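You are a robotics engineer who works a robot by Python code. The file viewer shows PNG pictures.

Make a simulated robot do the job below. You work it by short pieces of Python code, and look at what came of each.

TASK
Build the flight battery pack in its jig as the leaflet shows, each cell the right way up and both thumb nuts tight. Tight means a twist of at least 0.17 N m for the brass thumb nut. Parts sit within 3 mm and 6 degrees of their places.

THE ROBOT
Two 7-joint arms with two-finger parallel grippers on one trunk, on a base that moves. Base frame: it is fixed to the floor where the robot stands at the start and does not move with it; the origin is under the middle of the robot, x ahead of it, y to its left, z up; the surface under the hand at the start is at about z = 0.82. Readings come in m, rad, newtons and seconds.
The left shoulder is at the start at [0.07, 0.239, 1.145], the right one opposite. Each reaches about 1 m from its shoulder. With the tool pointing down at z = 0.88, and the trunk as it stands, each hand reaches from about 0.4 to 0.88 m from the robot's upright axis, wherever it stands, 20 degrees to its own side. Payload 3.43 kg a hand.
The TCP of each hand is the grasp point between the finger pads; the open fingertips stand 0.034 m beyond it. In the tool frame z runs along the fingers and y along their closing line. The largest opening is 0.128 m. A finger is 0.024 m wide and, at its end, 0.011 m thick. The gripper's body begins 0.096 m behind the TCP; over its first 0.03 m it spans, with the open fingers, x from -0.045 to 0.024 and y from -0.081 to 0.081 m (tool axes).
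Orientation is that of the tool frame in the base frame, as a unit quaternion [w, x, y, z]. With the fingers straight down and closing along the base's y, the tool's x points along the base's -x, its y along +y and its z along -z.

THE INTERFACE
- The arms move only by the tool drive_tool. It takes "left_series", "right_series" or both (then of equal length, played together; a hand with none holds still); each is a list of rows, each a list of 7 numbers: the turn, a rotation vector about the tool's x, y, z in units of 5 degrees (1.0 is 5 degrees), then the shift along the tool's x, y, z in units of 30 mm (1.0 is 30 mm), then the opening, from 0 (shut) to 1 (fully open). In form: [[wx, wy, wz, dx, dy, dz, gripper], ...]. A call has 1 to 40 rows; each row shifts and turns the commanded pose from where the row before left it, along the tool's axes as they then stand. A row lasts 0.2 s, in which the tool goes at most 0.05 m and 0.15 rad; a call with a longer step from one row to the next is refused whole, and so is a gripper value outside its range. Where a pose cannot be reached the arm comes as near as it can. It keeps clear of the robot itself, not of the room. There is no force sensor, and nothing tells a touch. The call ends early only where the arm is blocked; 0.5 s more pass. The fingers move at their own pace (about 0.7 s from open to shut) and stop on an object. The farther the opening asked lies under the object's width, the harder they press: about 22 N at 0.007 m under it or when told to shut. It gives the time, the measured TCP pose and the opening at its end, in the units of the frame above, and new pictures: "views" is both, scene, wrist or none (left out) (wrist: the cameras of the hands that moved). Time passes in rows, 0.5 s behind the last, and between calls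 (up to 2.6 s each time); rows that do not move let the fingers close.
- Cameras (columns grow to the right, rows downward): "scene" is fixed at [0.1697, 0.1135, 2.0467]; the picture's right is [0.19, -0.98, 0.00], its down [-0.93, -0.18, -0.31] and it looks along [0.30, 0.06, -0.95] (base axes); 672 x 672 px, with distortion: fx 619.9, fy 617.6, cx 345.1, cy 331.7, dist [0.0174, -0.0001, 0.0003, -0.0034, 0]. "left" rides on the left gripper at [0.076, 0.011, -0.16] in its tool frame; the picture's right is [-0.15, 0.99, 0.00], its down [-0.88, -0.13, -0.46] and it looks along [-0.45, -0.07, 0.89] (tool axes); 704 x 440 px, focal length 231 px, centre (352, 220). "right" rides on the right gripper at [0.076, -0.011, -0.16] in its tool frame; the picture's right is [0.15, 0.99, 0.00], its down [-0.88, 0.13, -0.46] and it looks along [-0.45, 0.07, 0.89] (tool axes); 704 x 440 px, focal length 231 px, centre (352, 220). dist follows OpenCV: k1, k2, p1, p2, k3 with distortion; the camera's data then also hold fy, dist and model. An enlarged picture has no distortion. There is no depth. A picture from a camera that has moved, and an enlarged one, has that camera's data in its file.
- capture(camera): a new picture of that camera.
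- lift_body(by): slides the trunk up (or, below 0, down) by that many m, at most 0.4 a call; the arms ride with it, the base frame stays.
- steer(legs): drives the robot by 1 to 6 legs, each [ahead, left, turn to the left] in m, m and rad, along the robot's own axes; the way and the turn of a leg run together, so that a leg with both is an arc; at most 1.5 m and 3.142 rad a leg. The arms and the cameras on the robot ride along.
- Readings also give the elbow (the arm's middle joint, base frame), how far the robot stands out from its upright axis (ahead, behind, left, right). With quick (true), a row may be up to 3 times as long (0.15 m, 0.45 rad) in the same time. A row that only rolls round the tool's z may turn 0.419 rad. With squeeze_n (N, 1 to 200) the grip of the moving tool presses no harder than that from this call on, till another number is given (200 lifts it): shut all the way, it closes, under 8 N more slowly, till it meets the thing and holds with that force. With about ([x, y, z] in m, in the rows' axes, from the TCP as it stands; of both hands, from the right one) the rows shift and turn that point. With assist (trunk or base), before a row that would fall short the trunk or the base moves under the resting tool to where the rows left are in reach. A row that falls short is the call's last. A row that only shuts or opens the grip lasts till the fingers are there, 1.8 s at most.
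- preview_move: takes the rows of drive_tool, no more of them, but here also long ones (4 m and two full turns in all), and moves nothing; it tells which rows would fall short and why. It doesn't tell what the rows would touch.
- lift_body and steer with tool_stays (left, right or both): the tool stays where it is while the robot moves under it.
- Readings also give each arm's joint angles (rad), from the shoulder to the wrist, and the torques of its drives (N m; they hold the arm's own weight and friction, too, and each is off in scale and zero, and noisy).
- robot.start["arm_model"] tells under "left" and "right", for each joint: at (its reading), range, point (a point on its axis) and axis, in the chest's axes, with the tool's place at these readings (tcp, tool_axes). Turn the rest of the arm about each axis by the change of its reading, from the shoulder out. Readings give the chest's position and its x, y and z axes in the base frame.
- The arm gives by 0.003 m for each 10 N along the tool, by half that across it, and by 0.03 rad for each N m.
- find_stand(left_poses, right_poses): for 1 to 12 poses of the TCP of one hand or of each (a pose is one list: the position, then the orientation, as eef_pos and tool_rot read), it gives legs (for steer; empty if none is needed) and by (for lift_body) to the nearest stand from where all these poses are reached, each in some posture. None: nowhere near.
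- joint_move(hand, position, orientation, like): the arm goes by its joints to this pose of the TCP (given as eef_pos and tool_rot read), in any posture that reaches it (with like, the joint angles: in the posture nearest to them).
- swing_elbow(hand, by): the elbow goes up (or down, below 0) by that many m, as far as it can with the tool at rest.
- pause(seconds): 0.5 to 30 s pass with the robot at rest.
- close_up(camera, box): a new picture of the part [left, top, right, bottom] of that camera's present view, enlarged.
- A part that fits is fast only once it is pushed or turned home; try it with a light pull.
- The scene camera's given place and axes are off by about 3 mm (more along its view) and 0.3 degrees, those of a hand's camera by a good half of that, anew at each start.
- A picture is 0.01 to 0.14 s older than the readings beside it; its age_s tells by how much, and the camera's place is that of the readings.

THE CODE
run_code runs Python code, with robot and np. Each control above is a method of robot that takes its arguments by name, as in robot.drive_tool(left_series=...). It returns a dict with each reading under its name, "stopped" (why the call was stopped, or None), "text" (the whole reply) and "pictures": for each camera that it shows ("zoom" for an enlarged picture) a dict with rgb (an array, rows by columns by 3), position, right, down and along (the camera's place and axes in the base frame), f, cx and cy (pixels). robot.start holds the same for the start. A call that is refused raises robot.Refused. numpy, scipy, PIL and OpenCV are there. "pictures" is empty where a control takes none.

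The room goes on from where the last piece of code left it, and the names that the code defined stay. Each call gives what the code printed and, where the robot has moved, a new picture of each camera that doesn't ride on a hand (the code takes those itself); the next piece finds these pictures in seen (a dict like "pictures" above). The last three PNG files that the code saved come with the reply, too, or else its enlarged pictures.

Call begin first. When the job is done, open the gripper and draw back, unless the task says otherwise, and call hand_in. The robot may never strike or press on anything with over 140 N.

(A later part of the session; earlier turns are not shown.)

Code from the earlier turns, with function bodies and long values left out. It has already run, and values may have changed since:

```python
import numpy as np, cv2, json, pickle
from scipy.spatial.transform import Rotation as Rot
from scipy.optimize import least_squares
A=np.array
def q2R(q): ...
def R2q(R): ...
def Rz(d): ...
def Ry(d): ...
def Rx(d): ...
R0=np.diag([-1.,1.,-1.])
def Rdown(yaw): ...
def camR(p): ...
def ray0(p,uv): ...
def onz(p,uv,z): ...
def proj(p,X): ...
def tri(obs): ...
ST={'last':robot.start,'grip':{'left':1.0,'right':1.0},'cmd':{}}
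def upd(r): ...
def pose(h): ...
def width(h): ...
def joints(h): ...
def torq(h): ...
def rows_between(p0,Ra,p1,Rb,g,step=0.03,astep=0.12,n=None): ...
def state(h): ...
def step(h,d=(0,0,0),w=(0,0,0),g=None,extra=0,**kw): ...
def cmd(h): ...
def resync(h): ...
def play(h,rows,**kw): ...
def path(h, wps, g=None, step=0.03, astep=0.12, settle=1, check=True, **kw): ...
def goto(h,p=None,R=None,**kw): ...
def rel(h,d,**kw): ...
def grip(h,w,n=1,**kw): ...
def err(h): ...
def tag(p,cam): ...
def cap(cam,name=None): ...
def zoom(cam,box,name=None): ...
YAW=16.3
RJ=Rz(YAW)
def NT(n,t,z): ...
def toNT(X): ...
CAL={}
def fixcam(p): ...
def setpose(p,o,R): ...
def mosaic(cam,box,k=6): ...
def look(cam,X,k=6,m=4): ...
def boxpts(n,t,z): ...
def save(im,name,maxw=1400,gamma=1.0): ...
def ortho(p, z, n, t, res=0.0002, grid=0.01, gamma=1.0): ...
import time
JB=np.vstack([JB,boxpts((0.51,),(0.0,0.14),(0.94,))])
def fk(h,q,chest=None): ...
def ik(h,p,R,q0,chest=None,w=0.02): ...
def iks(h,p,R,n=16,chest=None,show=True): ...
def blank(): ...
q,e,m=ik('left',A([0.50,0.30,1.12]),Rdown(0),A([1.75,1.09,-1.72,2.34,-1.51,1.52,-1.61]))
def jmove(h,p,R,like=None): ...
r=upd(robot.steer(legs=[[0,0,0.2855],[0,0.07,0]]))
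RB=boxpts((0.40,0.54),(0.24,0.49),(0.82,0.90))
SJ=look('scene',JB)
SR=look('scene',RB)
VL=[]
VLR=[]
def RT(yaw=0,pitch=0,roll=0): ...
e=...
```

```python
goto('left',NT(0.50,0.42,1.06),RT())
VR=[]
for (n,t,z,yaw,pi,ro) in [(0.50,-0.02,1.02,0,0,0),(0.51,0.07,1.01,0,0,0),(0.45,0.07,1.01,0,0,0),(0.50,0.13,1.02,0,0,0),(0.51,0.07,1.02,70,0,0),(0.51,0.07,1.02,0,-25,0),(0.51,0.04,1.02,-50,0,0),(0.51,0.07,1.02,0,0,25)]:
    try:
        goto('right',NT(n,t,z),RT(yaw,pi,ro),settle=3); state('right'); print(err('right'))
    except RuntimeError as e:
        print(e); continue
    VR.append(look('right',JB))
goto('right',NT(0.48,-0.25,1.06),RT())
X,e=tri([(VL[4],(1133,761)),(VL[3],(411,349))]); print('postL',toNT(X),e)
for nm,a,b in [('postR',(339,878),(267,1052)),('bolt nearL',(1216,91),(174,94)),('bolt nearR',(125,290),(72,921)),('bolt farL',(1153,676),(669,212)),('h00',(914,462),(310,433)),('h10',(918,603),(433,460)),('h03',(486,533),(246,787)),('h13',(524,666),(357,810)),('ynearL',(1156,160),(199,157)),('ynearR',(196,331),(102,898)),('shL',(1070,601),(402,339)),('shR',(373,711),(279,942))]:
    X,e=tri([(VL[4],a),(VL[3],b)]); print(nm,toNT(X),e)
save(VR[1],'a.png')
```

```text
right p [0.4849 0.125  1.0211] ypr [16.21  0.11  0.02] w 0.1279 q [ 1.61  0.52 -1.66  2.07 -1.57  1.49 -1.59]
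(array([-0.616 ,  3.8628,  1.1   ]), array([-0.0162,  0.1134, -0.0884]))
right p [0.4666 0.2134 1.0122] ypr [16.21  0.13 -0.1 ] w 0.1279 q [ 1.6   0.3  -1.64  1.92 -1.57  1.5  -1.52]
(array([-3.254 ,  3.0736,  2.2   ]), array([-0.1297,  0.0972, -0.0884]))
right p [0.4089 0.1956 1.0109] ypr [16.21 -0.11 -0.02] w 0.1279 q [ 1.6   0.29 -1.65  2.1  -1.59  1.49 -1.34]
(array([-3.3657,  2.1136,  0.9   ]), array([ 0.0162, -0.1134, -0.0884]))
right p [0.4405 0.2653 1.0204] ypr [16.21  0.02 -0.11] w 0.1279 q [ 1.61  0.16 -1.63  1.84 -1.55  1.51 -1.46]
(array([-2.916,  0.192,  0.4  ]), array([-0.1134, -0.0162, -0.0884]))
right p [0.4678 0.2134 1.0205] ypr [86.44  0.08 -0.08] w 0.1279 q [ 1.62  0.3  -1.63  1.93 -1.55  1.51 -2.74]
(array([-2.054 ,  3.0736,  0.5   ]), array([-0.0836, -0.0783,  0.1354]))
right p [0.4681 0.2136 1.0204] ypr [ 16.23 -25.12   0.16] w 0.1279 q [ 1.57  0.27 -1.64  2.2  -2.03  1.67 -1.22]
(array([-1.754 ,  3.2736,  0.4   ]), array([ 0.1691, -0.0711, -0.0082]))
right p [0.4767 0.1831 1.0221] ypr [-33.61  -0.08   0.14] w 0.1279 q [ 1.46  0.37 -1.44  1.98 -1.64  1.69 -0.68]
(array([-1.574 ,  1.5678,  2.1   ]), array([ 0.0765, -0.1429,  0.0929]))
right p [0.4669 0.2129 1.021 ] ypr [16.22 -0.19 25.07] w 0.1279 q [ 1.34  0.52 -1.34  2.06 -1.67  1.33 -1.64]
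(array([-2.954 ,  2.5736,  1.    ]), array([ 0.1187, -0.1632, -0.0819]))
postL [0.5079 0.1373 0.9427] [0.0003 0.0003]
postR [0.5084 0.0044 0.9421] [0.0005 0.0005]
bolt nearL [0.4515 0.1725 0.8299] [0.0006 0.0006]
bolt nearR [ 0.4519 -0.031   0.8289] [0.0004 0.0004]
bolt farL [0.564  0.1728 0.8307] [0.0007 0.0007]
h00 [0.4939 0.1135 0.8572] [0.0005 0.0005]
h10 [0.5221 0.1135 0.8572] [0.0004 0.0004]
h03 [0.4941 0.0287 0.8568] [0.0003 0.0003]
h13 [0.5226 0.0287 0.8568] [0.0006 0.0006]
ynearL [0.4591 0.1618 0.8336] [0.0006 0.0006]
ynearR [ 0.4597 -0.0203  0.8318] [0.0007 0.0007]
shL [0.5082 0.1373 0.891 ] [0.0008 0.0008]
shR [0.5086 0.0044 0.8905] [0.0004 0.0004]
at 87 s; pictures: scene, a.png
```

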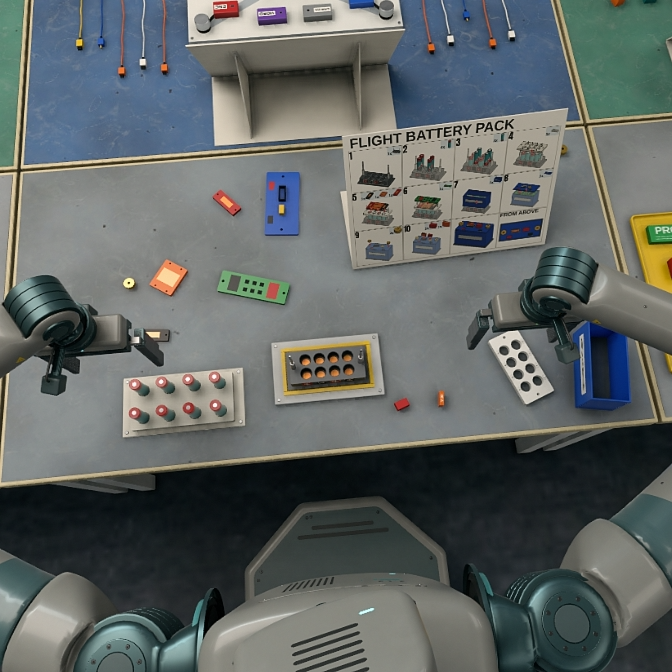

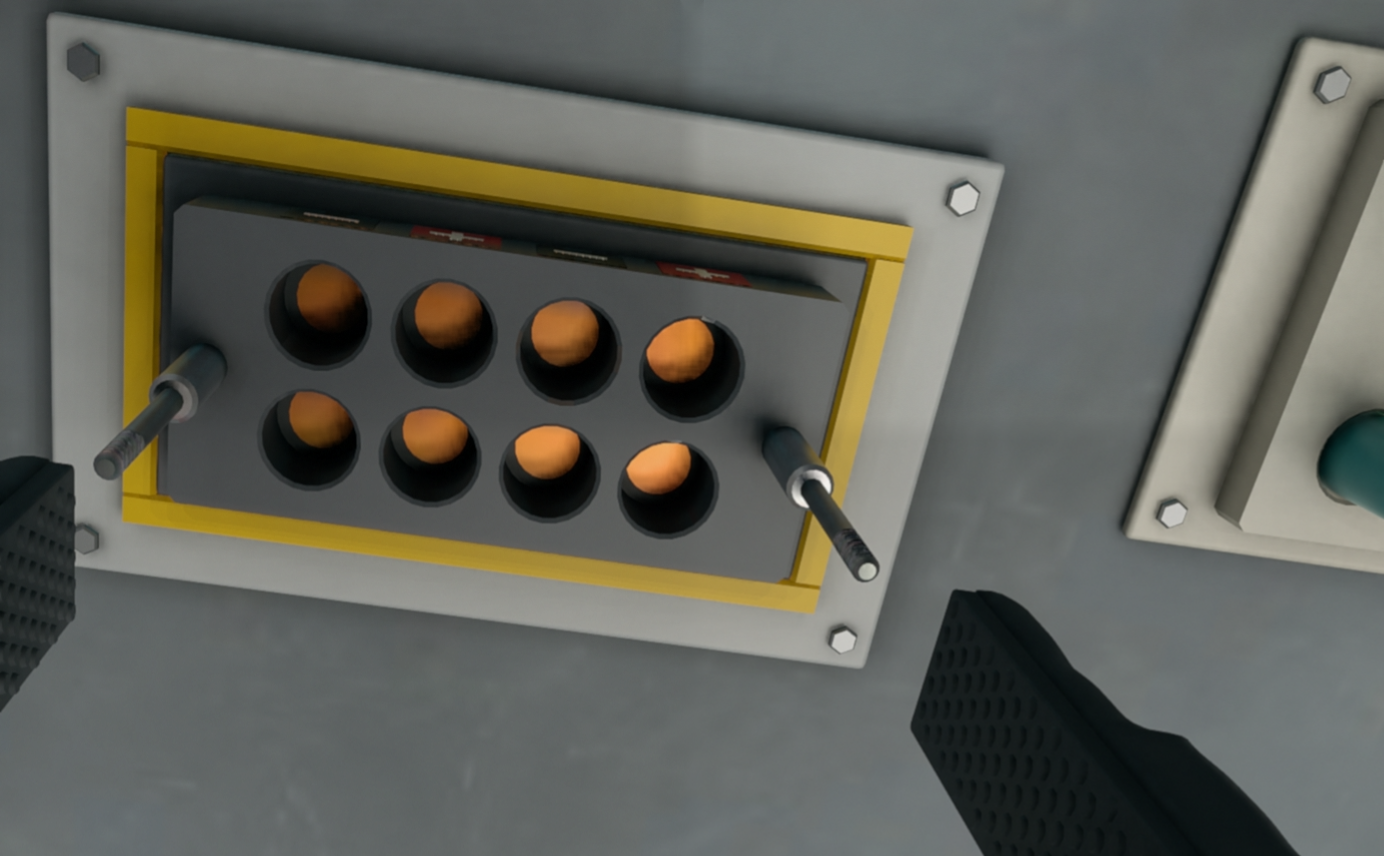

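```python
lib = r'''
from scipy.ndimage import map_coordinates, gaussian_filter
def unit(v): v=A(v,float); return v/np.linalg.norm(v,axis=-1,keepdims=True)
def circ(c,r,ax=(0,0,1),n=36,a=(0,360),ref=None,**kw):
    ax=unit(ax); e1=A(ref,float) if ref is not None else (RJ[:,0] if abs(ax@RJ[:,0])<0.9 else A([0,0,1.])); e1=unit(e1-ax*(e1@ax)); e2=np.cross(ax,e1)
    th=np.radians(a[0]+(np.arange(n)+0.5)/n*(a[1]-a[0]))[:,None]; N=np.cos(th)*e1+np.sin(th)*e2
    return dict(X=A(c)+r*N,T=np.cross(ax,N),N=N,**kw)
def seg(a,b,N=None,n=20,m=0.05,**kw):
    a=A(a,float); b=A(b,float); s=np.linspace(m,1-m,n)[:,None]; T=np.tile(unit(b-a),(n,1))
    return dict(X=a+s*(b-a),T=T,N=np.tile(A(N if N is not None else (0.3,0.5,0.8),float),(n,1)),**kw)
def cyl(a,b,r,o,n=15,sides=(1,-1),**kw):
    a=A(a,float); b=A(b,float); ax=unit(b-a); d=o-a; d=d-ax*(d@ax); L=np.linalg.norm(d); e1=d/L; e2=np.cross(ax,e1); c=r/L; s=np.sqrt(1-c*c)
    return [seg(a+r*(c*e1+k*s*e2),b+r*(c*e1+k*s*e2),c*e1+k*s*e2,n,0.0,**kw) for k in sides]
def chan(p,ch,sig):
    C=p.setdefault('_ch',{})
    if (ch,sig) not in C:
        f=p['rgb'].astype(np.float32); R,G,B=f[...,0],f[...,1],f[...,2]; S=R+G+B+30
        im={'g':lambda:60*np.log(S),'yel':lambda:300*((R+G)/2-B)/S,'red':lambda:300*(R-(G+B)/2)/S,'grn':lambda:300*(G-(R+B)/2)/S,'blu':lambda:300*(B-(R+G)/2)/S,'teal':lambda:300*((G+B)/2-R)/S,'rgb':lambda:60*np.log(f+12),'lin':lambda:S/3}[ch]()
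        C[(ch,sig)]=cv2.GaussianBlur(im,(0,0),sig)
    return C[(ch,sig)]
def edges(p,pr,S,sig=1.2,thr=1.0):
    X=pr['X']; u=np.atleast_2d(proj(p,X)); t=unit(np.atleast_2d(proj(p,X+1e-4*pr['T']))-u); nn=np.column_stack([-t[:,1],t[:,0]])
    nn*=np.where(((np.atleast_2d(proj(p,X+1e-4*pr['N']))-u)*nn).sum(1)<0,-1,1)[:,None]
    S=min(S,pr.get('S',99)); s=np.arange(-S-1,S+1.01,0.5); im=chan(p,pr.get('ch','rgb'),pr.get('sig',sig)); H,W=im.shape[:2]
    P=(u[:,None,:]+s[None,:,None]*nn[:,None,:]-0.5).astype(np.float32); prof=0
    for k in (-1.5,0,1.5):
        Q=(P+k*t[:,None,:]).astype(np.float32); prof=prof+cv2.remap(im,Q[...,0],Q[...,1],cv2.INTER_LINEAR,borderMode=cv2.BORDER_REPLICATE)/3
    d=prof[:,2:]-prof[:,:-2]; s=s[1:-1]
    if d.ndim==3: d=np.sqrt((d**2).mean(2))
    else: d=d*pr['pol'] if pr.get('pol',0) else np.abs(d)
    pk=np.zeros(d.shape,bool); pk[:,1:-1]=(d[:,1:-1]>=d[:,2:])&(d[:,1:-1]>=d[:,:-2])
    sc=np.where(pk,d*np.exp(-0.5*(s/(S*0.9))**2),-1); i=sc.argmax(1).clip(1,len(s)-2); j=np.arange(len(u))
    a,b,c=d[j,i-1],d[j,i],d[j,i+1]; off=0.5*(a-c)/np.minimum(a-2*b+c,-1e-6); e=u+(s[i]+0.5*off.clip(-1,1))[:,None]*nn
    ok=(sc.max(1)>pr.get('thr',thr))&(u[:,0]>3)&(u[:,1]>3)&(u[:,0]<W-3)&(u[:,1]<H-3)&((X-p['position'])@p['along']>0.02)
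    if 'vis' in pr: ok&=pr['vis']
    if 'mask' in p: ok&=~p['mask'][u[:,1].astype(int).clip(0,H-1),u[:,0].astype(int).clip(0,W-1)]
    return e,nn,ok
def fit(x0,views,model,posefn=None,prior=None,Ss=(12,7,4,3),scale=1e-3,verbose=True,rob=0.7):
    x=A(x0,float)
    def V(x,i):
        views[i].setdefault('_ch',{})
        return views[i] if posefn is None else setpose(views[i],*posefn(x,i))
    for S in Ss:
        ob=[]
        for i in range(len(views)):
            p=V(x,i); E=[edges(p,pr,S) for pr in model(x,p)]
            ob.append([np.concatenate([e[k] for e in E]) for k in range(3)])
        fs=max(rob,S/5)
        def res(x,raw=False):
            out=[]
            for i in range(len(views)):
                p=V(x,i); X=np.concatenate([pr['X'] for pr in model(x,p)]); e,nn,ok=ob[i]
                out.append(((proj(p,X[ok])-e[ok]).reshape(-1,2)*nn[ok]).sum(1))
            if raw: return out
            r=np.concatenate(out); r=np.sign(r)*fs*np.sqrt(np.log1p((r/fs)**2))*0.5
            return r if prior is None else np.r_[r,prior(x)]
        s=least_squares(res,x,x_scale=scale,max_nfev=12); x=s.x
    R=res(x,True)
    if verbose: print('fit n/med|r|:',' '.join('%d/%.2f'%(len(r),np.median(np.abs(r)) if len(r) else -1) for r in R))
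    try: fit.sd=np.sqrt(np.diag(np.linalg.pinv(s.jac.T@s.jac)))
    except Exception: fit.sd=None
    fit.views=[V(x,i) for i in range(len(views))]; fit.ob=ob; fit.res=R
    return x
def overlay(p,prs,name=None,crop=True,gamma=0.8,m=50,col=(0,255,0),k=1,pts=None):
    im=(255*(p['rgb']/255.)**gamma).astype(np.uint8)
    if k!=1: im=cv2.resize(im,None,fx=k,fy=k,interpolation=cv2.INTER_CUBIC)
    U=np.concatenate([np.atleast_2d(proj(p,pr['X'])) for pr in prs])*k
    for u in U: cv2.circle(im,(int((u[0]-.5)*16),int((u[1]-.5)*16)),16,col,-1,cv2.LINE_AA,4)
    if crop:
        lo=np.maximum(U.min(0)-m*k,0).astype(int); hi=(U.max(0)+m*k).astype(int); im=im[lo[1]:hi[1],lo[0]:hi[0]]
    if name: save(im,name)
    return im
def hcat(ims,name=None,H=None):
    ims=[i['rgb'] if isinstance(i,dict) else i for i in ims]
    H=max(i.shape[0] for i in ims); im=np.hstack([np.pad(i,((0,H-i.shape[0]),(0,4),(0,0))) for i in ims])
    if name: save(im,name,1600)
    return im
def delta(p,c):
    o,R=p['position'],camR(p); return o+R@c[:3], R@Rot.from_rotvec(c[3:6]).as_matrix()
'''
open('lib5.py','w').write(lib); exec(lib)
# jig params: n,t,z(top),yaw,pitch,rhole,postd,zpost,rpost,zsh,rsh, ya,yb,yz
J0=A([0.5082,0.0710,0.857,0,0.0283,0.0115,0.0665,0.9424,0.003,0.891,0.006,0.049,0.091,0.833])
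def jigT(j): return NT(j[0],j[1],0),RJ@Rz(np.degrees(j[3]))
def jigmodel(j,p,holes=None,posts=True,yellow=True):
    c,R=jigT(j); L=lambda a,b,z:c+R@A([a,b,z]); o=p['position']; ol=R.T@(o-c); out=[]
    for r in range(2):
        for k in range(4):
            if holes is None or (r,k) in holes: out.append(circ(L((r-.5)*j[4],(1.5-k)*j[4],j[2]),j[5],n=32,ch='g',pol=1,sig=2.0))
    if posts:
        for s in (1,-1):
            out+=cyl(L(0,s*j[6],j[9]+0.012),L(0,s*j[6],j[7]-0.002),j[8],o,n=20)
            out+=cyl(L(0,s*j[6],j[2]+0.006),L(0,s*j[6],j[9]-0.002),j[10],o,n=10)
    if yellow:
        for s in (1,-1):
            z=j[13]-(0.005 if s*ol[0]>j[11] else 0); d=seg(L(s*j[11],-j[12],z),L(s*j[11],j[12],z),R@A([s,0,0]),30,ch='yel',pol=-1,thr=8); d['vis']=np.full(30,not s*ol[0]>j[11]); out.append(d)
            z=j[13]-(0.005 if s*ol[1]>j[12] else 0); d=seg(L(-j[11],s*j[12],z),L(j[11],s*j[12],z),R@A([0,s,0]),20,ch='yel',pol=-1,thr=8); d['vis']=np.full(20,not s*ol[1]>j[12]); out.append(d)
    return out
def pnp(p,model,Ss=(14,8,4,3),sp=0.002,sr=0.004,verbose=True):
    x=fit(np.zeros(6),[p],lambda x,q:model(q),lambda x,i:delta(p,x),lambda x:np.r_[x[:3]/sp,x[3:]/sr]*0.5,Ss=Ss,verbose=verbose)
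    q=fit.views[0]; q['dx']=x; return q
ALL=VL+VR
P=[]
for p in ALL:
    q=pnp(p,lambda q:jigmodel(J0,q)); P.append(q); print(q['cam'],q['dx'][:3]*1000,np.degrees(q['dx'][3:]))
overlay(P[4],jigmodel(J0,P[4]),'a.png');overlay(P[10],jigmodel(J0,P[10]),'b.png');
```

```text
fit n/med|r|: 339/0.59
left [0.8992 1.1122 0.1101] [ 0.143  -0.08    0.0934]
fit n/med|r|: 336/0.63
left [0.939  1.922  0.8537] [ 0.2825 -0.1329  0.0549]
fit n/med|r|: 319/0.58
left [ 1.6578  0.2865 -0.4955] [ 0.1797 -0.4069  0.0471]
fit n/med|r|: 363/0.82
left [-0.6256 -3.4234 -3.177 ] [-0.6683  0.0086  0.2221]
fit n/med|r|: 292/0.92
left [ 0.9088 -4.2677 -2.4334] [-1.0597 -0.2838  0.0178]
fit n/med|r|: 372/0.55
left [ 2.4366  3.0947 -0.0763] [ 0.2466 -0.487  -0.0789]
fit n/med|r|: 313/0.87
left [ 2.0302  0.9156 -2.6589] [-0.0137 -0.64    0.0906]
fit n/med|r|: 336/0.87
left [-1.3407  0.9622 -1.8739] [-0.1503  0.3123  0.1838]
fit n/med|r|: 305/0.73
right [ 2.5904  2.2901 -0.0234] [ 0.2401 -0.4086 -0.071 ]
fit n/med|r|: 328/0.77
right [-1.3272  1.409   1.7343] [-0.0428  0.501   0.5786]
fit n/med|r|: 331/0.62
right [0.624  3.3588 3.6579] [0.2488 0.0113 0.3614]
fit n/med|r|: 321/0.68
right [-0.7553  1.6358  3.2963] [-0.0504 -0.0409  0.6115]
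fit n/med|r|: 385/0.61
right [-2.7502  0.6244  0.7384] [-0.3097  0.4458  0.7294]
fit n/med|r|: 281/0.87
right [3.9048 1.1871 0.7102] [-0.3488 -0.7246  0.0124]
fit n/med|r|: 344/0.91
right [ 3.5801 -2.3903  0.6751] [-0.8171 -0.638   0.2328]
fit n/med|r|: 292/0.88
right [0.8679 2.5598 0.3723] [ 0.146   0.2879 -0.0332]
at 87 s; pictures: a.png, b.png
```

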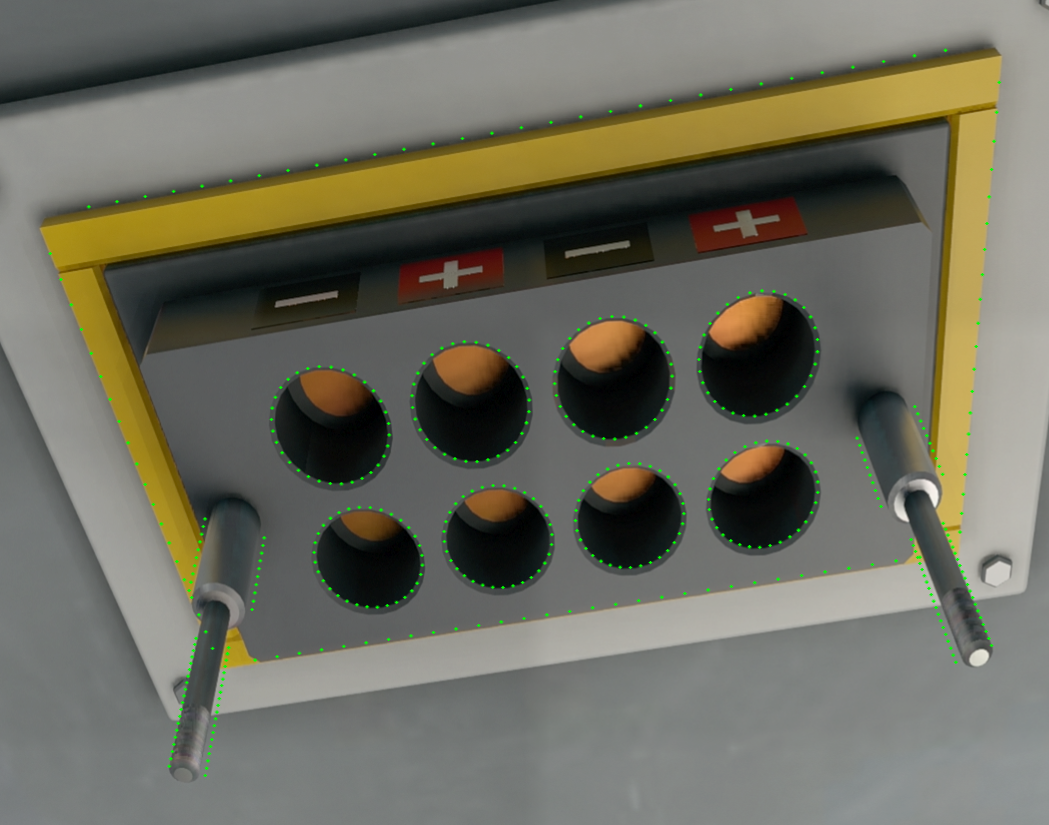

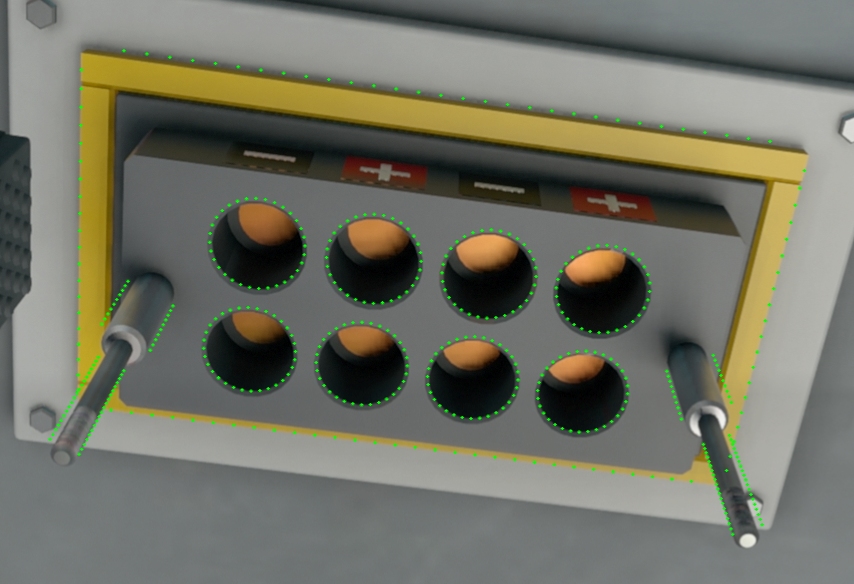

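```python
lib = r'''
def fit(x0,views,model,posefn=None,prior=None,Ss=(12,7,4,3),h=1e-5,verbose=True,rob=0.6,deps=None,free=None,its=3):
    x=A(x0,float).copy(); nx=len(x); free=list(range(nx)) if free is None else list(free)
    for v in views: v.setdefault('_ch',{})
    def V(x,i): return views[i] if posefn is None else setpose(views[i],*posefn(x,i))
    def res(x,i):
        p=V(x,i); X=np.concatenate([pr['X'] for pr in model(x,p)]); e,nn,ok=ob[i]
        if not ok.any(): return np.zeros(0)
        return ((proj(p,X[ok])-e[ok]).reshape(-1,2)*nn[ok]).sum(1)
    for S in Ss:
        ob=[]
        for i in range(len(views)):
            p=V(x,i); E=[edges(p,pr,S) for pr in model(x,p)]
            ob.append([np.concatenate([e[k] for e in E]) for k in range(3)])
        fs=max(rob,S/5); rs=[]; Js=[]
        for i in range(len(views)):
            r=res(x,i); J=np.zeros((len(r),nx))
            for k in (free if deps is None else [k for k in deps(i) if k in free]):
                y=x.copy(); y[k]+=h; J[:,k]=(res(y,i)-r)/h
            rs.append(r); Js.append(J)
        r=np.concatenate(rs); J=np.concatenate(Js)[:,free]
        if prior is not None:
            rp=prior(x); Jp=np.column_stack([(prior(x+h*np.eye(nx)[k])-rp)/h for k in free])
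        else: rp=np.zeros(0); Jp=np.zeros((0,len(free)))
        d=np.zeros(len(free))
        for f in [S,S/2]+[fs]*8:
            w=0.5/(1+((r+J@d)/max(f,fs))**2); H=J.T@(J*w[:,None])+Jp.T@Jp+1e-3*np.eye(len(free)); d=-np.linalg.solve(H,J.T@(w*r)+Jp.T@rp)
        x[free]+=d
    R=[res(x,i) for i in range(len(views))]
    if verbose: print('fit n/med|r|:',' '.join('%d/%.2f'%(len(r),np.median(np.abs(r)) if len(r) else -1) for r in R))
    fit.sd=np.zeros(nx); fit.sd[free]=np.sqrt(np.diag(np.linalg.inv(H)))
    fit.views=[V(x,i) for i in range(len(views))]; fit.ob=ob; fit.res=R
    return x
def jigmodel(j,p,holes=None,posts=True,yellow=True):
    c,R=jigT(j); L=lambda a,b,z:c+R@A([a,b,z]); o=p['position']; ol=R.T@(o-c); out=[]
    for r in range(2):
        for k in range(4):
            if holes is None or (r,k) in holes: out.append(circ(L((r-.5)*j[4],(1.5-k)*j[4],j[2]),j[5],n=32,ch='g',pol=1,sig=2.0))
    if posts:
        for s in (1,-1):
            out+=cyl(L(0,s*j[6],j[9]+0.008),L(0,s*j[6],j[7]-0.018),j[8],o,n=14,ch='g',pol=1)
            out+=cyl(L(0,s*j[6],j[7]-0.013),L(0,s*j[6],j[7]-0.002),j[14],o,n=8)
            out+=cyl(L(0,s*j[6],j[2]+0.006),L(0,s*j[6],j[9]-0.002),j[10],o,n=10)
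            out.append(circ(L(0,s*j[6],j[7]),j[15],n=12,ch='g',pol=-1,S=4))
    if yellow:
        for s in (1,-1):
            z=j[13]; d=seg(L(s*j[11],-j[12],z),L(s*j[11],j[12],z),R@A([s,0,0]),30,ch='yel',pol=-1,thr=8); d['vis']=np.full(30,(not s*ol[0]>j[11]) and -s*ol[0]<0.45*(ol[2]-z)); out.append(d)
            d=seg(L(-j[11],s*j[12],z),L(j[11],s*j[12],z),R@A([0,s,0]),20,ch='yel',pol=-1,thr=8); d['vis']=np.full(20,not s*ol[1]>j[12]); out.append(d)
    return out
'''
open('lib6.py','w').write(lib); exec(lib)
J0=A([0.5082,0.0710,0.857,0,0.0283,0.0115,0.0665,0.9424,0.002,0.891,0.005,0.049,0.091,0.833,0.0025,0.0017])
nJ=16; N=len(ALL)
x0=np.r_[J0,np.zeros(12),np.concatenate([q['dx'] for q in P])]
ci=lambda i: nJ+(0 if ALL[i]['cam']=='left' else 6)
def posefn(x,i): return delta(ALL[i],x[nJ+12+6*i:nJ+18+6*i])
def prior(x):
    out=[x[nJ:nJ+3]/0.002,x[nJ+3:nJ+6]/0.003,x[nJ+6:nJ+9]/0.002,x[nJ+9:nJ+12]/0.003,(x[:nJ]-J0)/0.01]
    for i in range(N):
        d=x[nJ+12+6*i:nJ+18+6*i]-x[ci(i):ci(i)+6]; out+=[d[:3]/0.0006,d[3:]/0.0015]
    return np.concatenate(out)
t0=time.time()
x=fit(x0,ALL,lambda x,p:jigmodel(x[:nJ],p),posefn,prior,Ss=(8,6,4,3,3),deps=lambda i:list(range(nJ))+list(range(nJ+12+6*i,nJ+18+6*i)),free=[k for k in range(len(x0)) if k!=9])
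print(time.time()-t0)
JP=x[:nJ]; print(JP*1000, fit.sd[:nJ]*1000)
for k,h in enumerate(['left','right']): c=x[nJ+6*k:nJ+6*k+6]; print(h,c[:3]*1000,np.degrees(c[3:]),fit.sd[nJ+6*k:nJ+6*k+6]*1000)
for i in range(N):
    d=x[nJ+12+6*i:nJ+18+6*i]-x[ci(i):ci(i)+6]; R=camR(ALL[i]); print(i,np.round(toNT(R@d[:3])*1000,2),np.round(np.degrees(toNT(R@d[3:])),2))
XBA=x; P=fit.views
overlay(P[4],jigmodel(JP,P[4]),'a.png');overlay(P[10],jigmodel(JP,P[10]),'b.png');
```

```text
fit n/med|r|: 409/0.18 425/0.14 400/0.15 493/0.18 398/0.16 463/0.23 439/0.20 380/0.19 383/0.18 405/0.21 428/0.16 419/0.22 446/0.20 403/0.18 419/0.18 392/0.19
13.871853828430176
[508.1623  70.6525 858.3571   6.0954  28.0258  10.8705  66.0973 943.4779   2.3634 891.       4.9625  48.5638  90.6002 834.258    2.4123   1.501 ] [0.2921 0.29   0.9932 1.3429 0.0927 0.0367 0.2148 0.7944 0.0126 0.     0.0222 0.1671 0.3049 1.0751 0.0151 0.0168]
left [-0.4034  0.0195  0.4885] [-0.0727  0.0608 -0.2391] [0.3384 0.4333 0.7526 0.6466 0.8479 1.2243]
right [0.0031 0.8407 4.0181] [-0.0486  0.0941  0.0374] [0.3486 0.4445 0.7399 0.6534 0.8678 1.216 ]
0 [-0.54  0.38  0.17] [ 0.04 -0.02  0.03]
1 [ 0.1   0.02 -0.45] [-0.02  0.01  0.01]
2 [-0.8  -0.41 -0.18] [0.02 0.03 0.03]
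3 [0.07 0.19 0.05] [ 0.05 -0.02 -0.01]
4 [ 0.35 -0.17 -0.03] [-0.01  0.    0.03]
5 [0.2  0.08 0.09] [-0.03 -0.04 -0.02]
6 [ 0.27 -0.08  0.12] [-0.06 -0.05  0.  ]
7 [0.74 0.28 0.26] [ 0.01 -0.04  0.01]
8 [-0.58 -0.48  0.5 ] [-0.01  0.07  0.05]
9 [-0.39  1.24 -0.16] [-0.01  0.02  0.06]
10 [ 0.12 -0.14  0.47] [ 0.02 -0.04  0.03]
11 [ 0.34 -0.72 -1.05] [-0.04 -0.04 -0.04]
12 [-0.2  -0.06  0.69] [-0.01  0.06 -0.14]
13 [0.41 0.37 0.05] [-0.05 -0.06 -0.  ]
14 [-0.03 -0.74 -0.23] [-0.02 -0.03 -0.04]
15 [-0.06  0.24 -0.29] [0.05 0.01 0.09]
at 87 s; pictures: a.png, b.png
```

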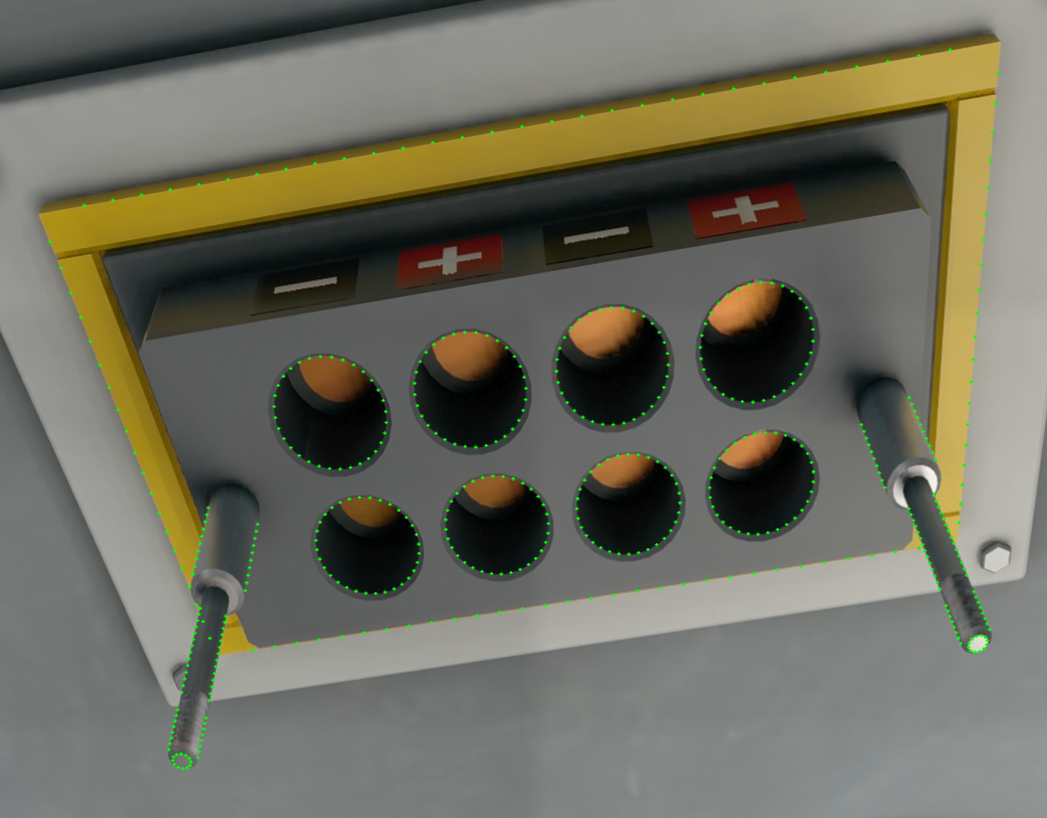

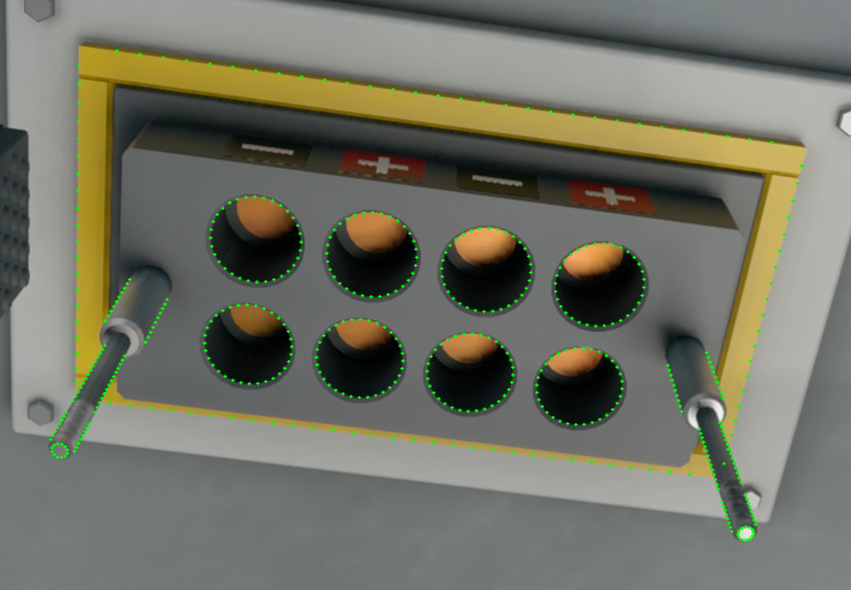

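```python
CAL['left']=XBA[nJ:nJ+6].copy(); CAL['right']=XBA[nJ+6:nJ+12].copy()
cJ=NT(JP[0],JP[1],0); YAW=16.3+np.degrees(JP[3]); RJ=Rz(YAW); JP=JP.copy(); JP[:2]=toNT(cJ)[:2]; JP[3]=0
print(YAW,JP)
VLR=[fixcam(p) for p in VLR]
# scene camera mount
SJ['cam']='scene'
q=pnp(SJ,lambda q:jigmodel(JP,q),Ss=(25,14,8,4,3),sp=0.004,sr=0.006); print(q['dx'])
overlay(q,jigmodel(JP,q),'a.png')
s=1/0.6779661
tops=[(764,213),(582,242),(405,270),(232,297),(769,403),(603,427),(441,451),(283,474)]
for uv in tops: print(toNT(onz(VLR[0],(uv[0]*s,uv[1]*s),0.90)))
save(VLR[1],'b.png'); save(VLR[2],'c.png')
```

```text
16.649240406923347 [0.5086 0.0676 0.8584 0.     0.028  0.0109 0.0661 0.9435 0.0024 0.891  0.005  0.0486 0.0906 0.8343 0.0024 0.0015]
fit n/med|r|: 410/0.32
[ 0.0016  0.0009 -0.0005 -0.001  -0.0028 -0.0012]
[0.4404 0.4306 0.9   ]
[0.4404 0.3818 0.9   ]
[0.4403 0.333  0.9   ]
[0.4401 0.284  0.9   ]
[0.4939 0.4306 0.9   ]
[0.4938 0.3818 0.9   ]
[0.494  0.3329 0.9   ]
[0.494 0.284 0.9  ]
b.png scaled by 0.6779661016949152
at 87 s; pictures: a.png, b.png, c.png
```

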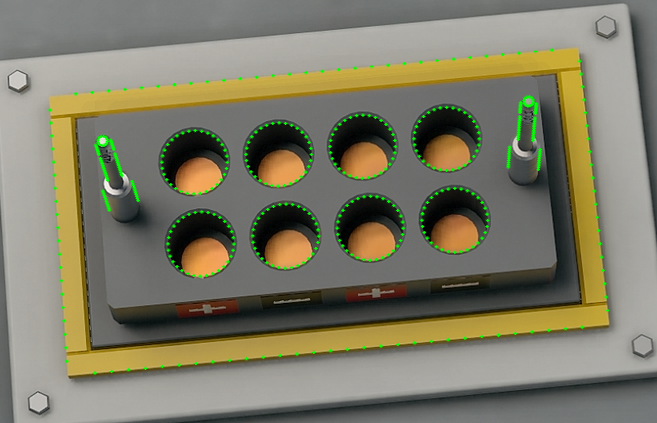

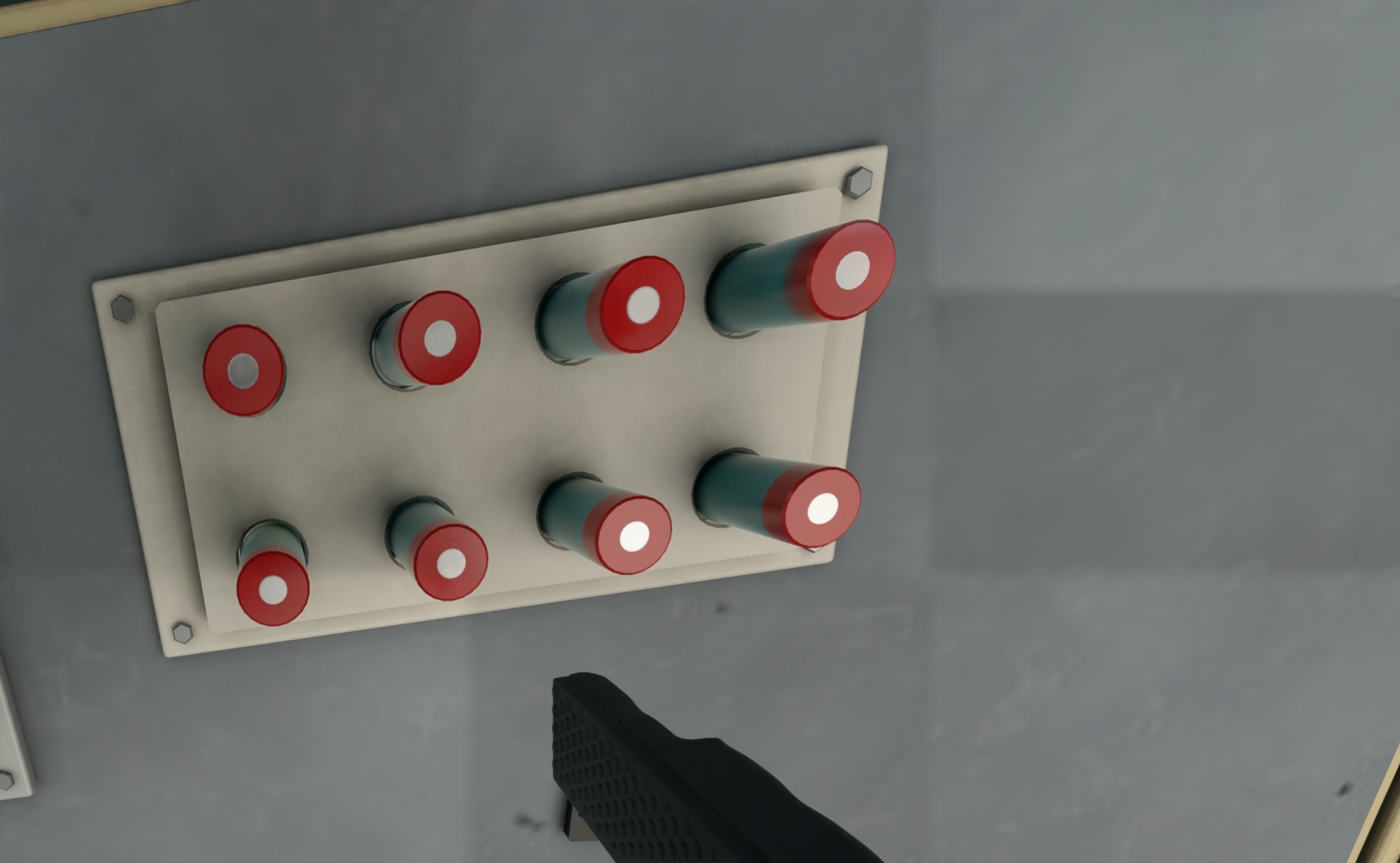

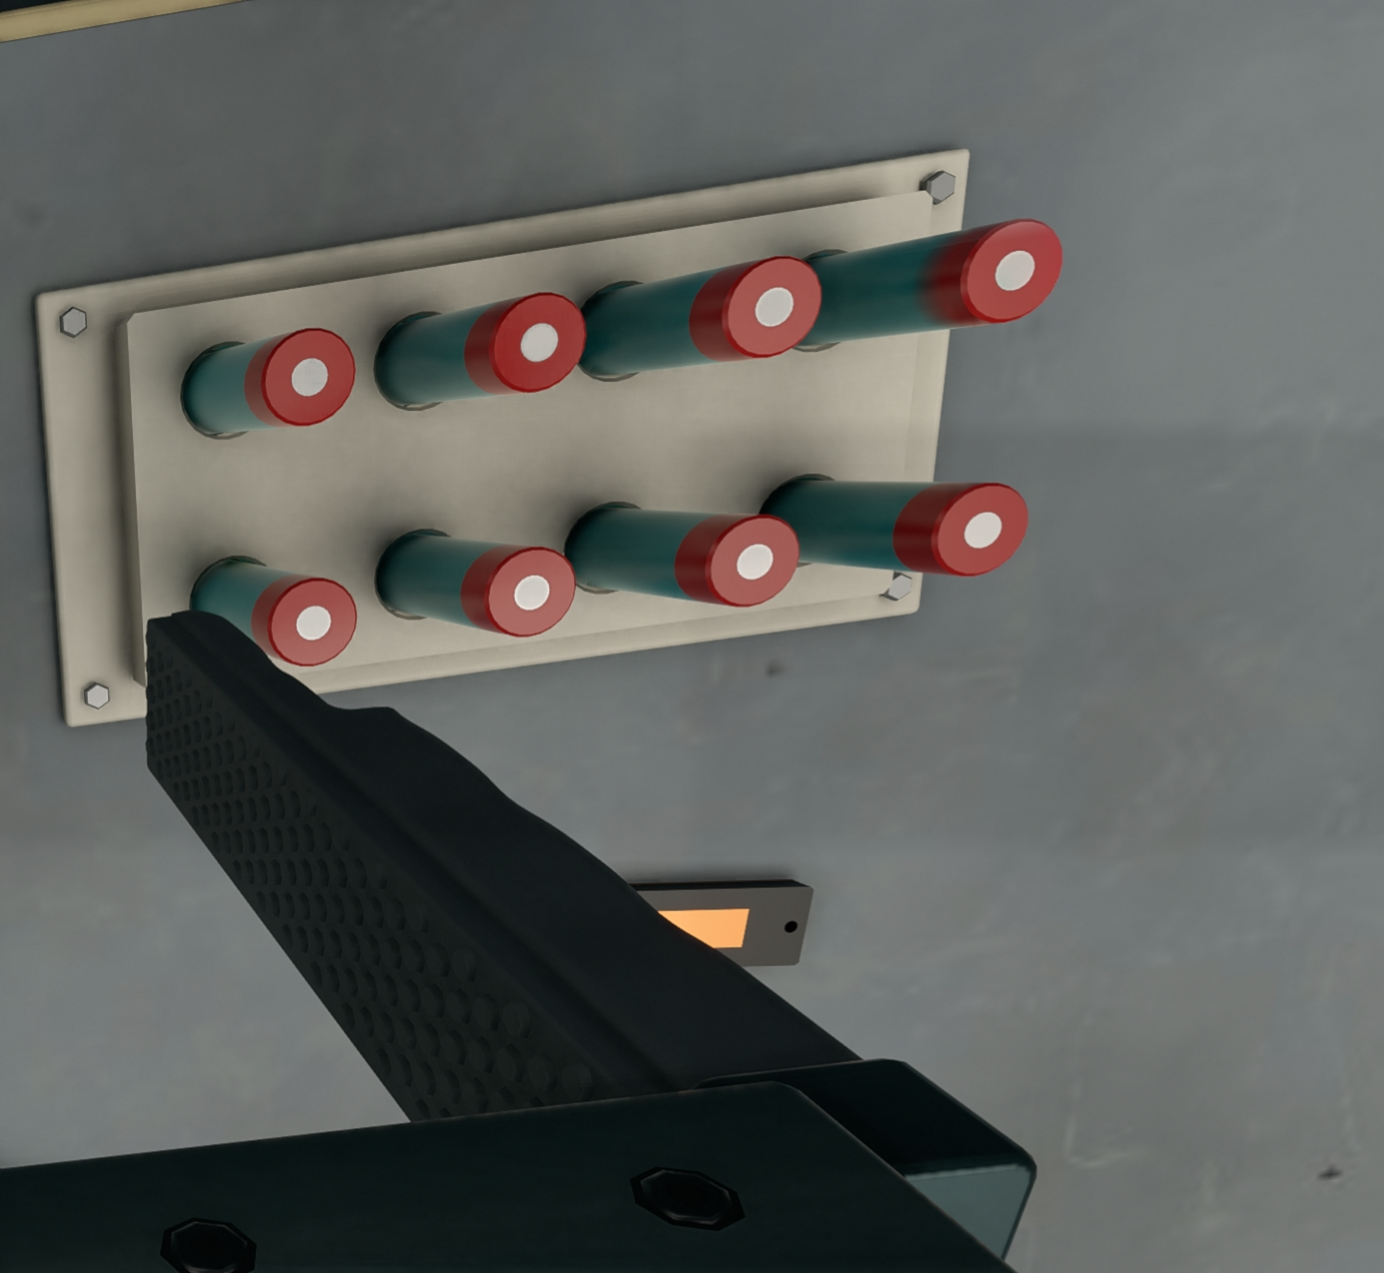

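```python
qS=q
CAL['scene']=qS['dx'].copy()
T1=[(852,270),(643,305),(440,338),(243,371),(822,508),(634,536),(451,563),(273,590)]
T2=[(1014,270),(774,307),(539,342),(308,377),(982,530),(754,562),(531,592),(313,622)]
C0=[]
for a,b,c in zip(tops,T1,T2):
    X,e=tri([(VLR[0],A(a)*s),(VLR[1],A(b)*s),(VLR[2],c)]); print(toNT(X),e); C0.append(toNT(X))
C0=A(C0)
# rack: n,t,z,pn,pt,yaw,rdisc,rcell,zrack,rhole
def rackpos(k,r,c): return NT(k[0],k[1],k[2])+RJ@Rz(np.degrees(k[5]))@A([(r-.5)*k[3],(1.5-c)*k[4],0])
def rackmodel(k,p,cells=None):
    out=[]
    for r in range(2):
        for c in range(4):
            if cells is not None and (r,c) not in cells: continue
            X=rackpos(k,r,c)
            out.append(circ(X,k[6],n=20,ch='red',pol=1,thr=5))
            out+=cyl(X-A([0,0,0.04]),X-A([0,0,0.016]),k[7],p['position'],n=8,ch='teal',pol=-1)
            out+=cyl(X-A([0,0,0.010]),X-A([0,0,0.002]),k[7],p['position'],n=4,ch='red',pol=-1)
    return out
K0=np.r_[C0.mean(0),C0[4:,0].mean()-C0[:4,0].mean(),(C0[0,1]-C0[3,1])/3,0,0.004,0.0103]
SR=fixcam(SR); VV=VLR+[SR]
def pr(x): return np.r_[np.concatenate([np.r_[x[8+6*i:11+6*i]/(0.0005 if i<3 else 0.001),x[11+6*i:14+6*i]/0.0008] for i in range(4)])]
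x=fit(np.r_[K0,np.zeros(24)],VV,lambda x,p:rackmodel(x,p),lambda x,i:delta(VV[i],x[8+6*i:14+6*i]),pr,Ss=(10,6,4,3))
KP=x[:8]; print(KP*1000,fit.sd[:8]*1000,x[8:]*1000)
overlay(fit.views[2],rackmodel(KP,fit.views[2]),'a.png')
for nm,a,b in [('rack top corner',(VLR[1],(156*s,303*s)),(VLR[0],(188*s,207*s))),('bolt',(VLR[1],(122*s,309*s)),(VLR[0],(163*s,202*s)))]:
    X,e=tri([a,b]); print(nm,toNT(X),e)
def toolpose(p):
    # tool pose implied by a (corrected) hand picture
    h=p['cam']; o,R=p['position'],camR(p); c,C=MOUNT[h]
    Rt=R@C.T; return o-Rt@c, Rt
MOUNT={}
for h,VS in [('left',VL),('right',VR)]:
    cs=[p['tool'][1].T@(p['raw'][0]-p['tool'][0]) for p in VS]; Cs=Rot.from_matrix([p['tool'][1].T@p['raw'][1] for p in VS]).mean().as_matrix()
    c=np.mean(cs,0); print(h,c,np.std(cs,0),Cs)
    MOUNT[h]=(c+Cs@CAL[h][:3],Cs@Rot.from_rotvec(CAL[h][3:]).as_matrix())
def intool(p):
    return setpose(p,*MOUNT[p['cam']])
pl=intool(VL[4]); pr_=intool(VR[1])
for uv in [(312,1081),(352,1218),(1174,961),(1174,1105)]:
    o,d=ray0(pl,uv); y=np.sign(uv[0]-700)*0.064; print(o+d*(y-o[1])/d[1], o+d*(0.034-o[2])/d[2])
for uv in [(73,466),(75,616),(953,590),(911,726)]:
    o,d=ray0(pr_,uv); y=np.sign(uv[0]-700)*0.064; print(o+d*(y-o[1])/d[1], o+d*(0.034-o[2])/d[2])
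```

```text
[0.4406 0.4319 0.8964] [0.0006 0.0013 0.0013]
[0.4407 0.3825 0.8958] [0.0006 0.0013 0.0012]
[0.4406 0.3328 0.8952] [0.0007 0.0012 0.0011]
[0.4407 0.2828 0.8944] [0.0007 0.0012 0.0011]
[0.4952 0.432  0.8962] [0.0005 0.0013 0.001 ]
[0.4954 0.3826 0.8955] [0.0005 0.0013 0.001 ]
[0.4955 0.3328 0.8952] [0.0006 0.0013 0.0011]
[0.4957 0.2829 0.8948] [0.0006 0.0013 0.0011]
<string>:12: RuntimeWarning: invalid value encountered in sqrt
fit n/med|r|: 291/0.22 273/0.19 316/0.17 307/0.26
[468.3912 357.9416 894.5084  55.0517  50.0414   0.1214   4.0522  10.2837] [0.3173 0.3322 0.5315 0.0769 0.0665 0.4654 0.0133 0.022 ] [ 0.4721 -0.2414 -0.9336  0.3988  0.6381 -0.1232 -0.9368 -0.423   0.6366  0.5073 -0.7768 -0.0163  0.4376  0.6769  0.1397 -0.4104  0.0539  0.4463
 -0.0767 -0.0991  0.1118 -0.017  -0.0697 -0.0232]
rack top corner [0.4193 0.2602 0.8449] [0.0001 0.0001]
bolt [0.4179 0.248  0.8314] [0.0004 0.0004]
left [ 0.0758  0.0107 -0.1605] [0.001  0.0008 0.0005] [[-0.1466 -0.8809 -0.4501]
 [ 0.9892 -0.131  -0.0659]
 [-0.0009 -0.4549  0.8906]]
right [ 0.0761 -0.0111 -0.1593] [0.0011 0.0009 0.0008] [[ 0.1473 -0.8804 -0.4507]
 [ 0.9891  0.1315  0.0665]
 [ 0.0007 -0.4556  0.8902]]
[ 0.0128 -0.064   0.0293] [ 0.0112 -0.0658  0.034 ]
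[-0.0099 -0.064   0.0284] [-0.0124 -0.0662  0.034 ]
[0.0119 0.064  0.0323] [0.0114 0.0645 0.034 ]
[-0.0107  0.064   0.0323] [-0.0115  0.0645  0.034 ]
[ 0.0128 -0.064   0.0293] [ 0.0112 -0.0653  0.034 ]
[-0.0103 -0.064   0.0303] [-0.012 -0.065  0.034]
[0.0121 0.064  0.0322] [0.0115 0.0647 0.034 ]
[-0.0105  0.064   0.0319] [-0.0114  0.0648  0.034 ]
at 87 s; pictures: a.png
```

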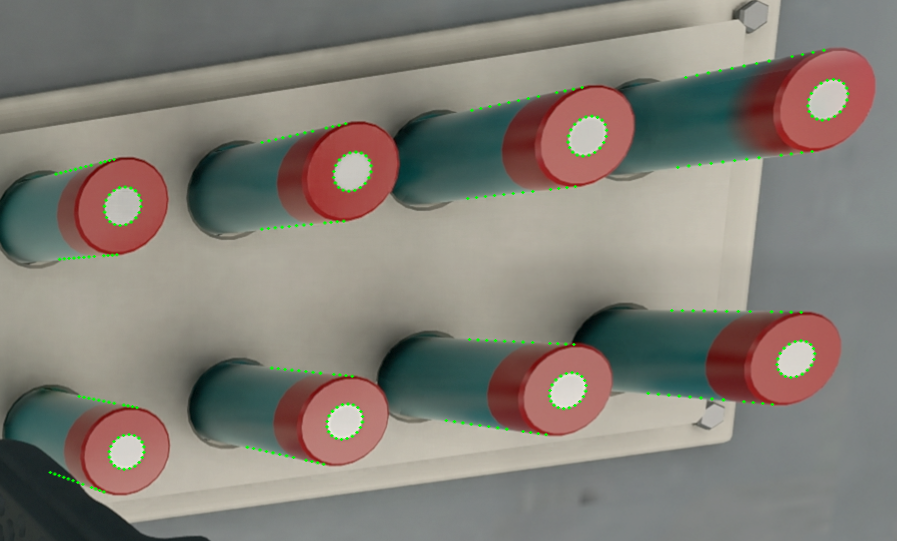

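```python
PJ=P  # BA views
def m2(x,p):
    c,R=jigT(JP); L=lambda a,b,z:c+R@A([a,b,z]); out=[]; o=p['position']
    for r in range(2):
        for k in range(4):
            cc=L((r-.5)*JP[4],(1.5-k)*JP[4],x[0]); d=circ(cc,x[1],n=20,ch='red',pol=-1,thr=4)
            Y=d['X']+(o-d['X'])*((JP[2]-x[0])/(o[2]-x[0])); d['vis']=np.linalg.norm((Y-cc)[:,:2],axis=1)<0.0098; out.append(d)
    return out
x=fit([0.840,0.008],PJ,m2,Ss=(12,8,5,3)); print(x,fit.sd); ZB=x[0]
a=overlay(PJ[3],m2(x,PJ[3]))
for nm,o in [('holder corner',[(PJ[3],(247,265)),(PJ[4],(1079,326))]),('plate corner',[(PJ[3],(142,44)),(PJ[4],(1268,21))]),('flange corner',[(PJ[3],(232,210)),(PJ[4],(1103,229))]),('shoulder',[(PJ[3],(402,339)),(PJ[4],(1070,601))]),('holder far',[(PJ[3],(541,321)),(PJ[4],(1068,657))])]:
    X,e=tri(o); print(nm,toNT(X)-A([JP[0],JP[1],0]),e)
r=robot.capture(camera='left'); print(r.keys())
def trimpos(h,d): p,R=cmd(h); ST['cmd'][h]=(p+A(d),R)
trimpos('right',[-0.0024,0.0026,0.001])
grip('left',0.034)
goto('left',rackpos(KP,1,3)+A([0,0,0.034+0.02]),RT(90),settle=3); state('left'); print(err('left'))
p=look('left',RB); q=pnp(p,lambda q:rackmodel(KP,q),sp=0.001,sr=0.001); print(q['dx'])
tp,tR=toolpose(q); print(toNT(tp-rackpos(KP,1,3))*1000, np.degrees(Rot.from_matrix(tR@RT(90).T).as_rotvec()))
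overlay(q,rackmodel(KP,q),'b.png',m=150); save(a,'a.png')
```

```text
fit n/med|r|: 84/0.39 61/0.47 65/0.51 94/0.54 53/0.47 108/0.65 71/0.59 73/0.39 64/0.64 82/0.54 59/0.66 74/0.39 94/0.94 53/0.45 94/0.38 72/0.55
[0.8355 0.0083] [0.0001 0.    ]
holder corner [-0.0332  0.0722  0.8601] [0.0001 0.0001]
plate corner [-0.0643  0.1088  0.8302] [0.0001 0.0001]
flange corner [-0.0397  0.0816  0.8353] [0.0003 0.0003]
shoulder [0.0003 0.066  0.8918] [0.0002 0.0002]
holder far [0.0301 0.0739 0.8604] [0.0003 0.0003]
dict_keys(['stopped', 'text', 'taken', 'pictures'])
left p [0.3933 0.4133 0.9461] ypr [106.67   0.14   0.18] w 0.0338 q [ 1.35  0.84 -1.53  2.16 -1.76  1.54 -0.24]
(array([-0.786 ,  0.1878, -2.4084]), array([-0.1838,  0.1369,  0.0236]))
fit n/med|r|: 170/0.20
[ 0.0004 -0.0001  0.      0.0004  0.0004  0.0009]
[-2.2425  0.1468 51.4316] [-0.1453 -0.0434  0.0334]
at 92 s; pictures: scene, b.png, a.png
```

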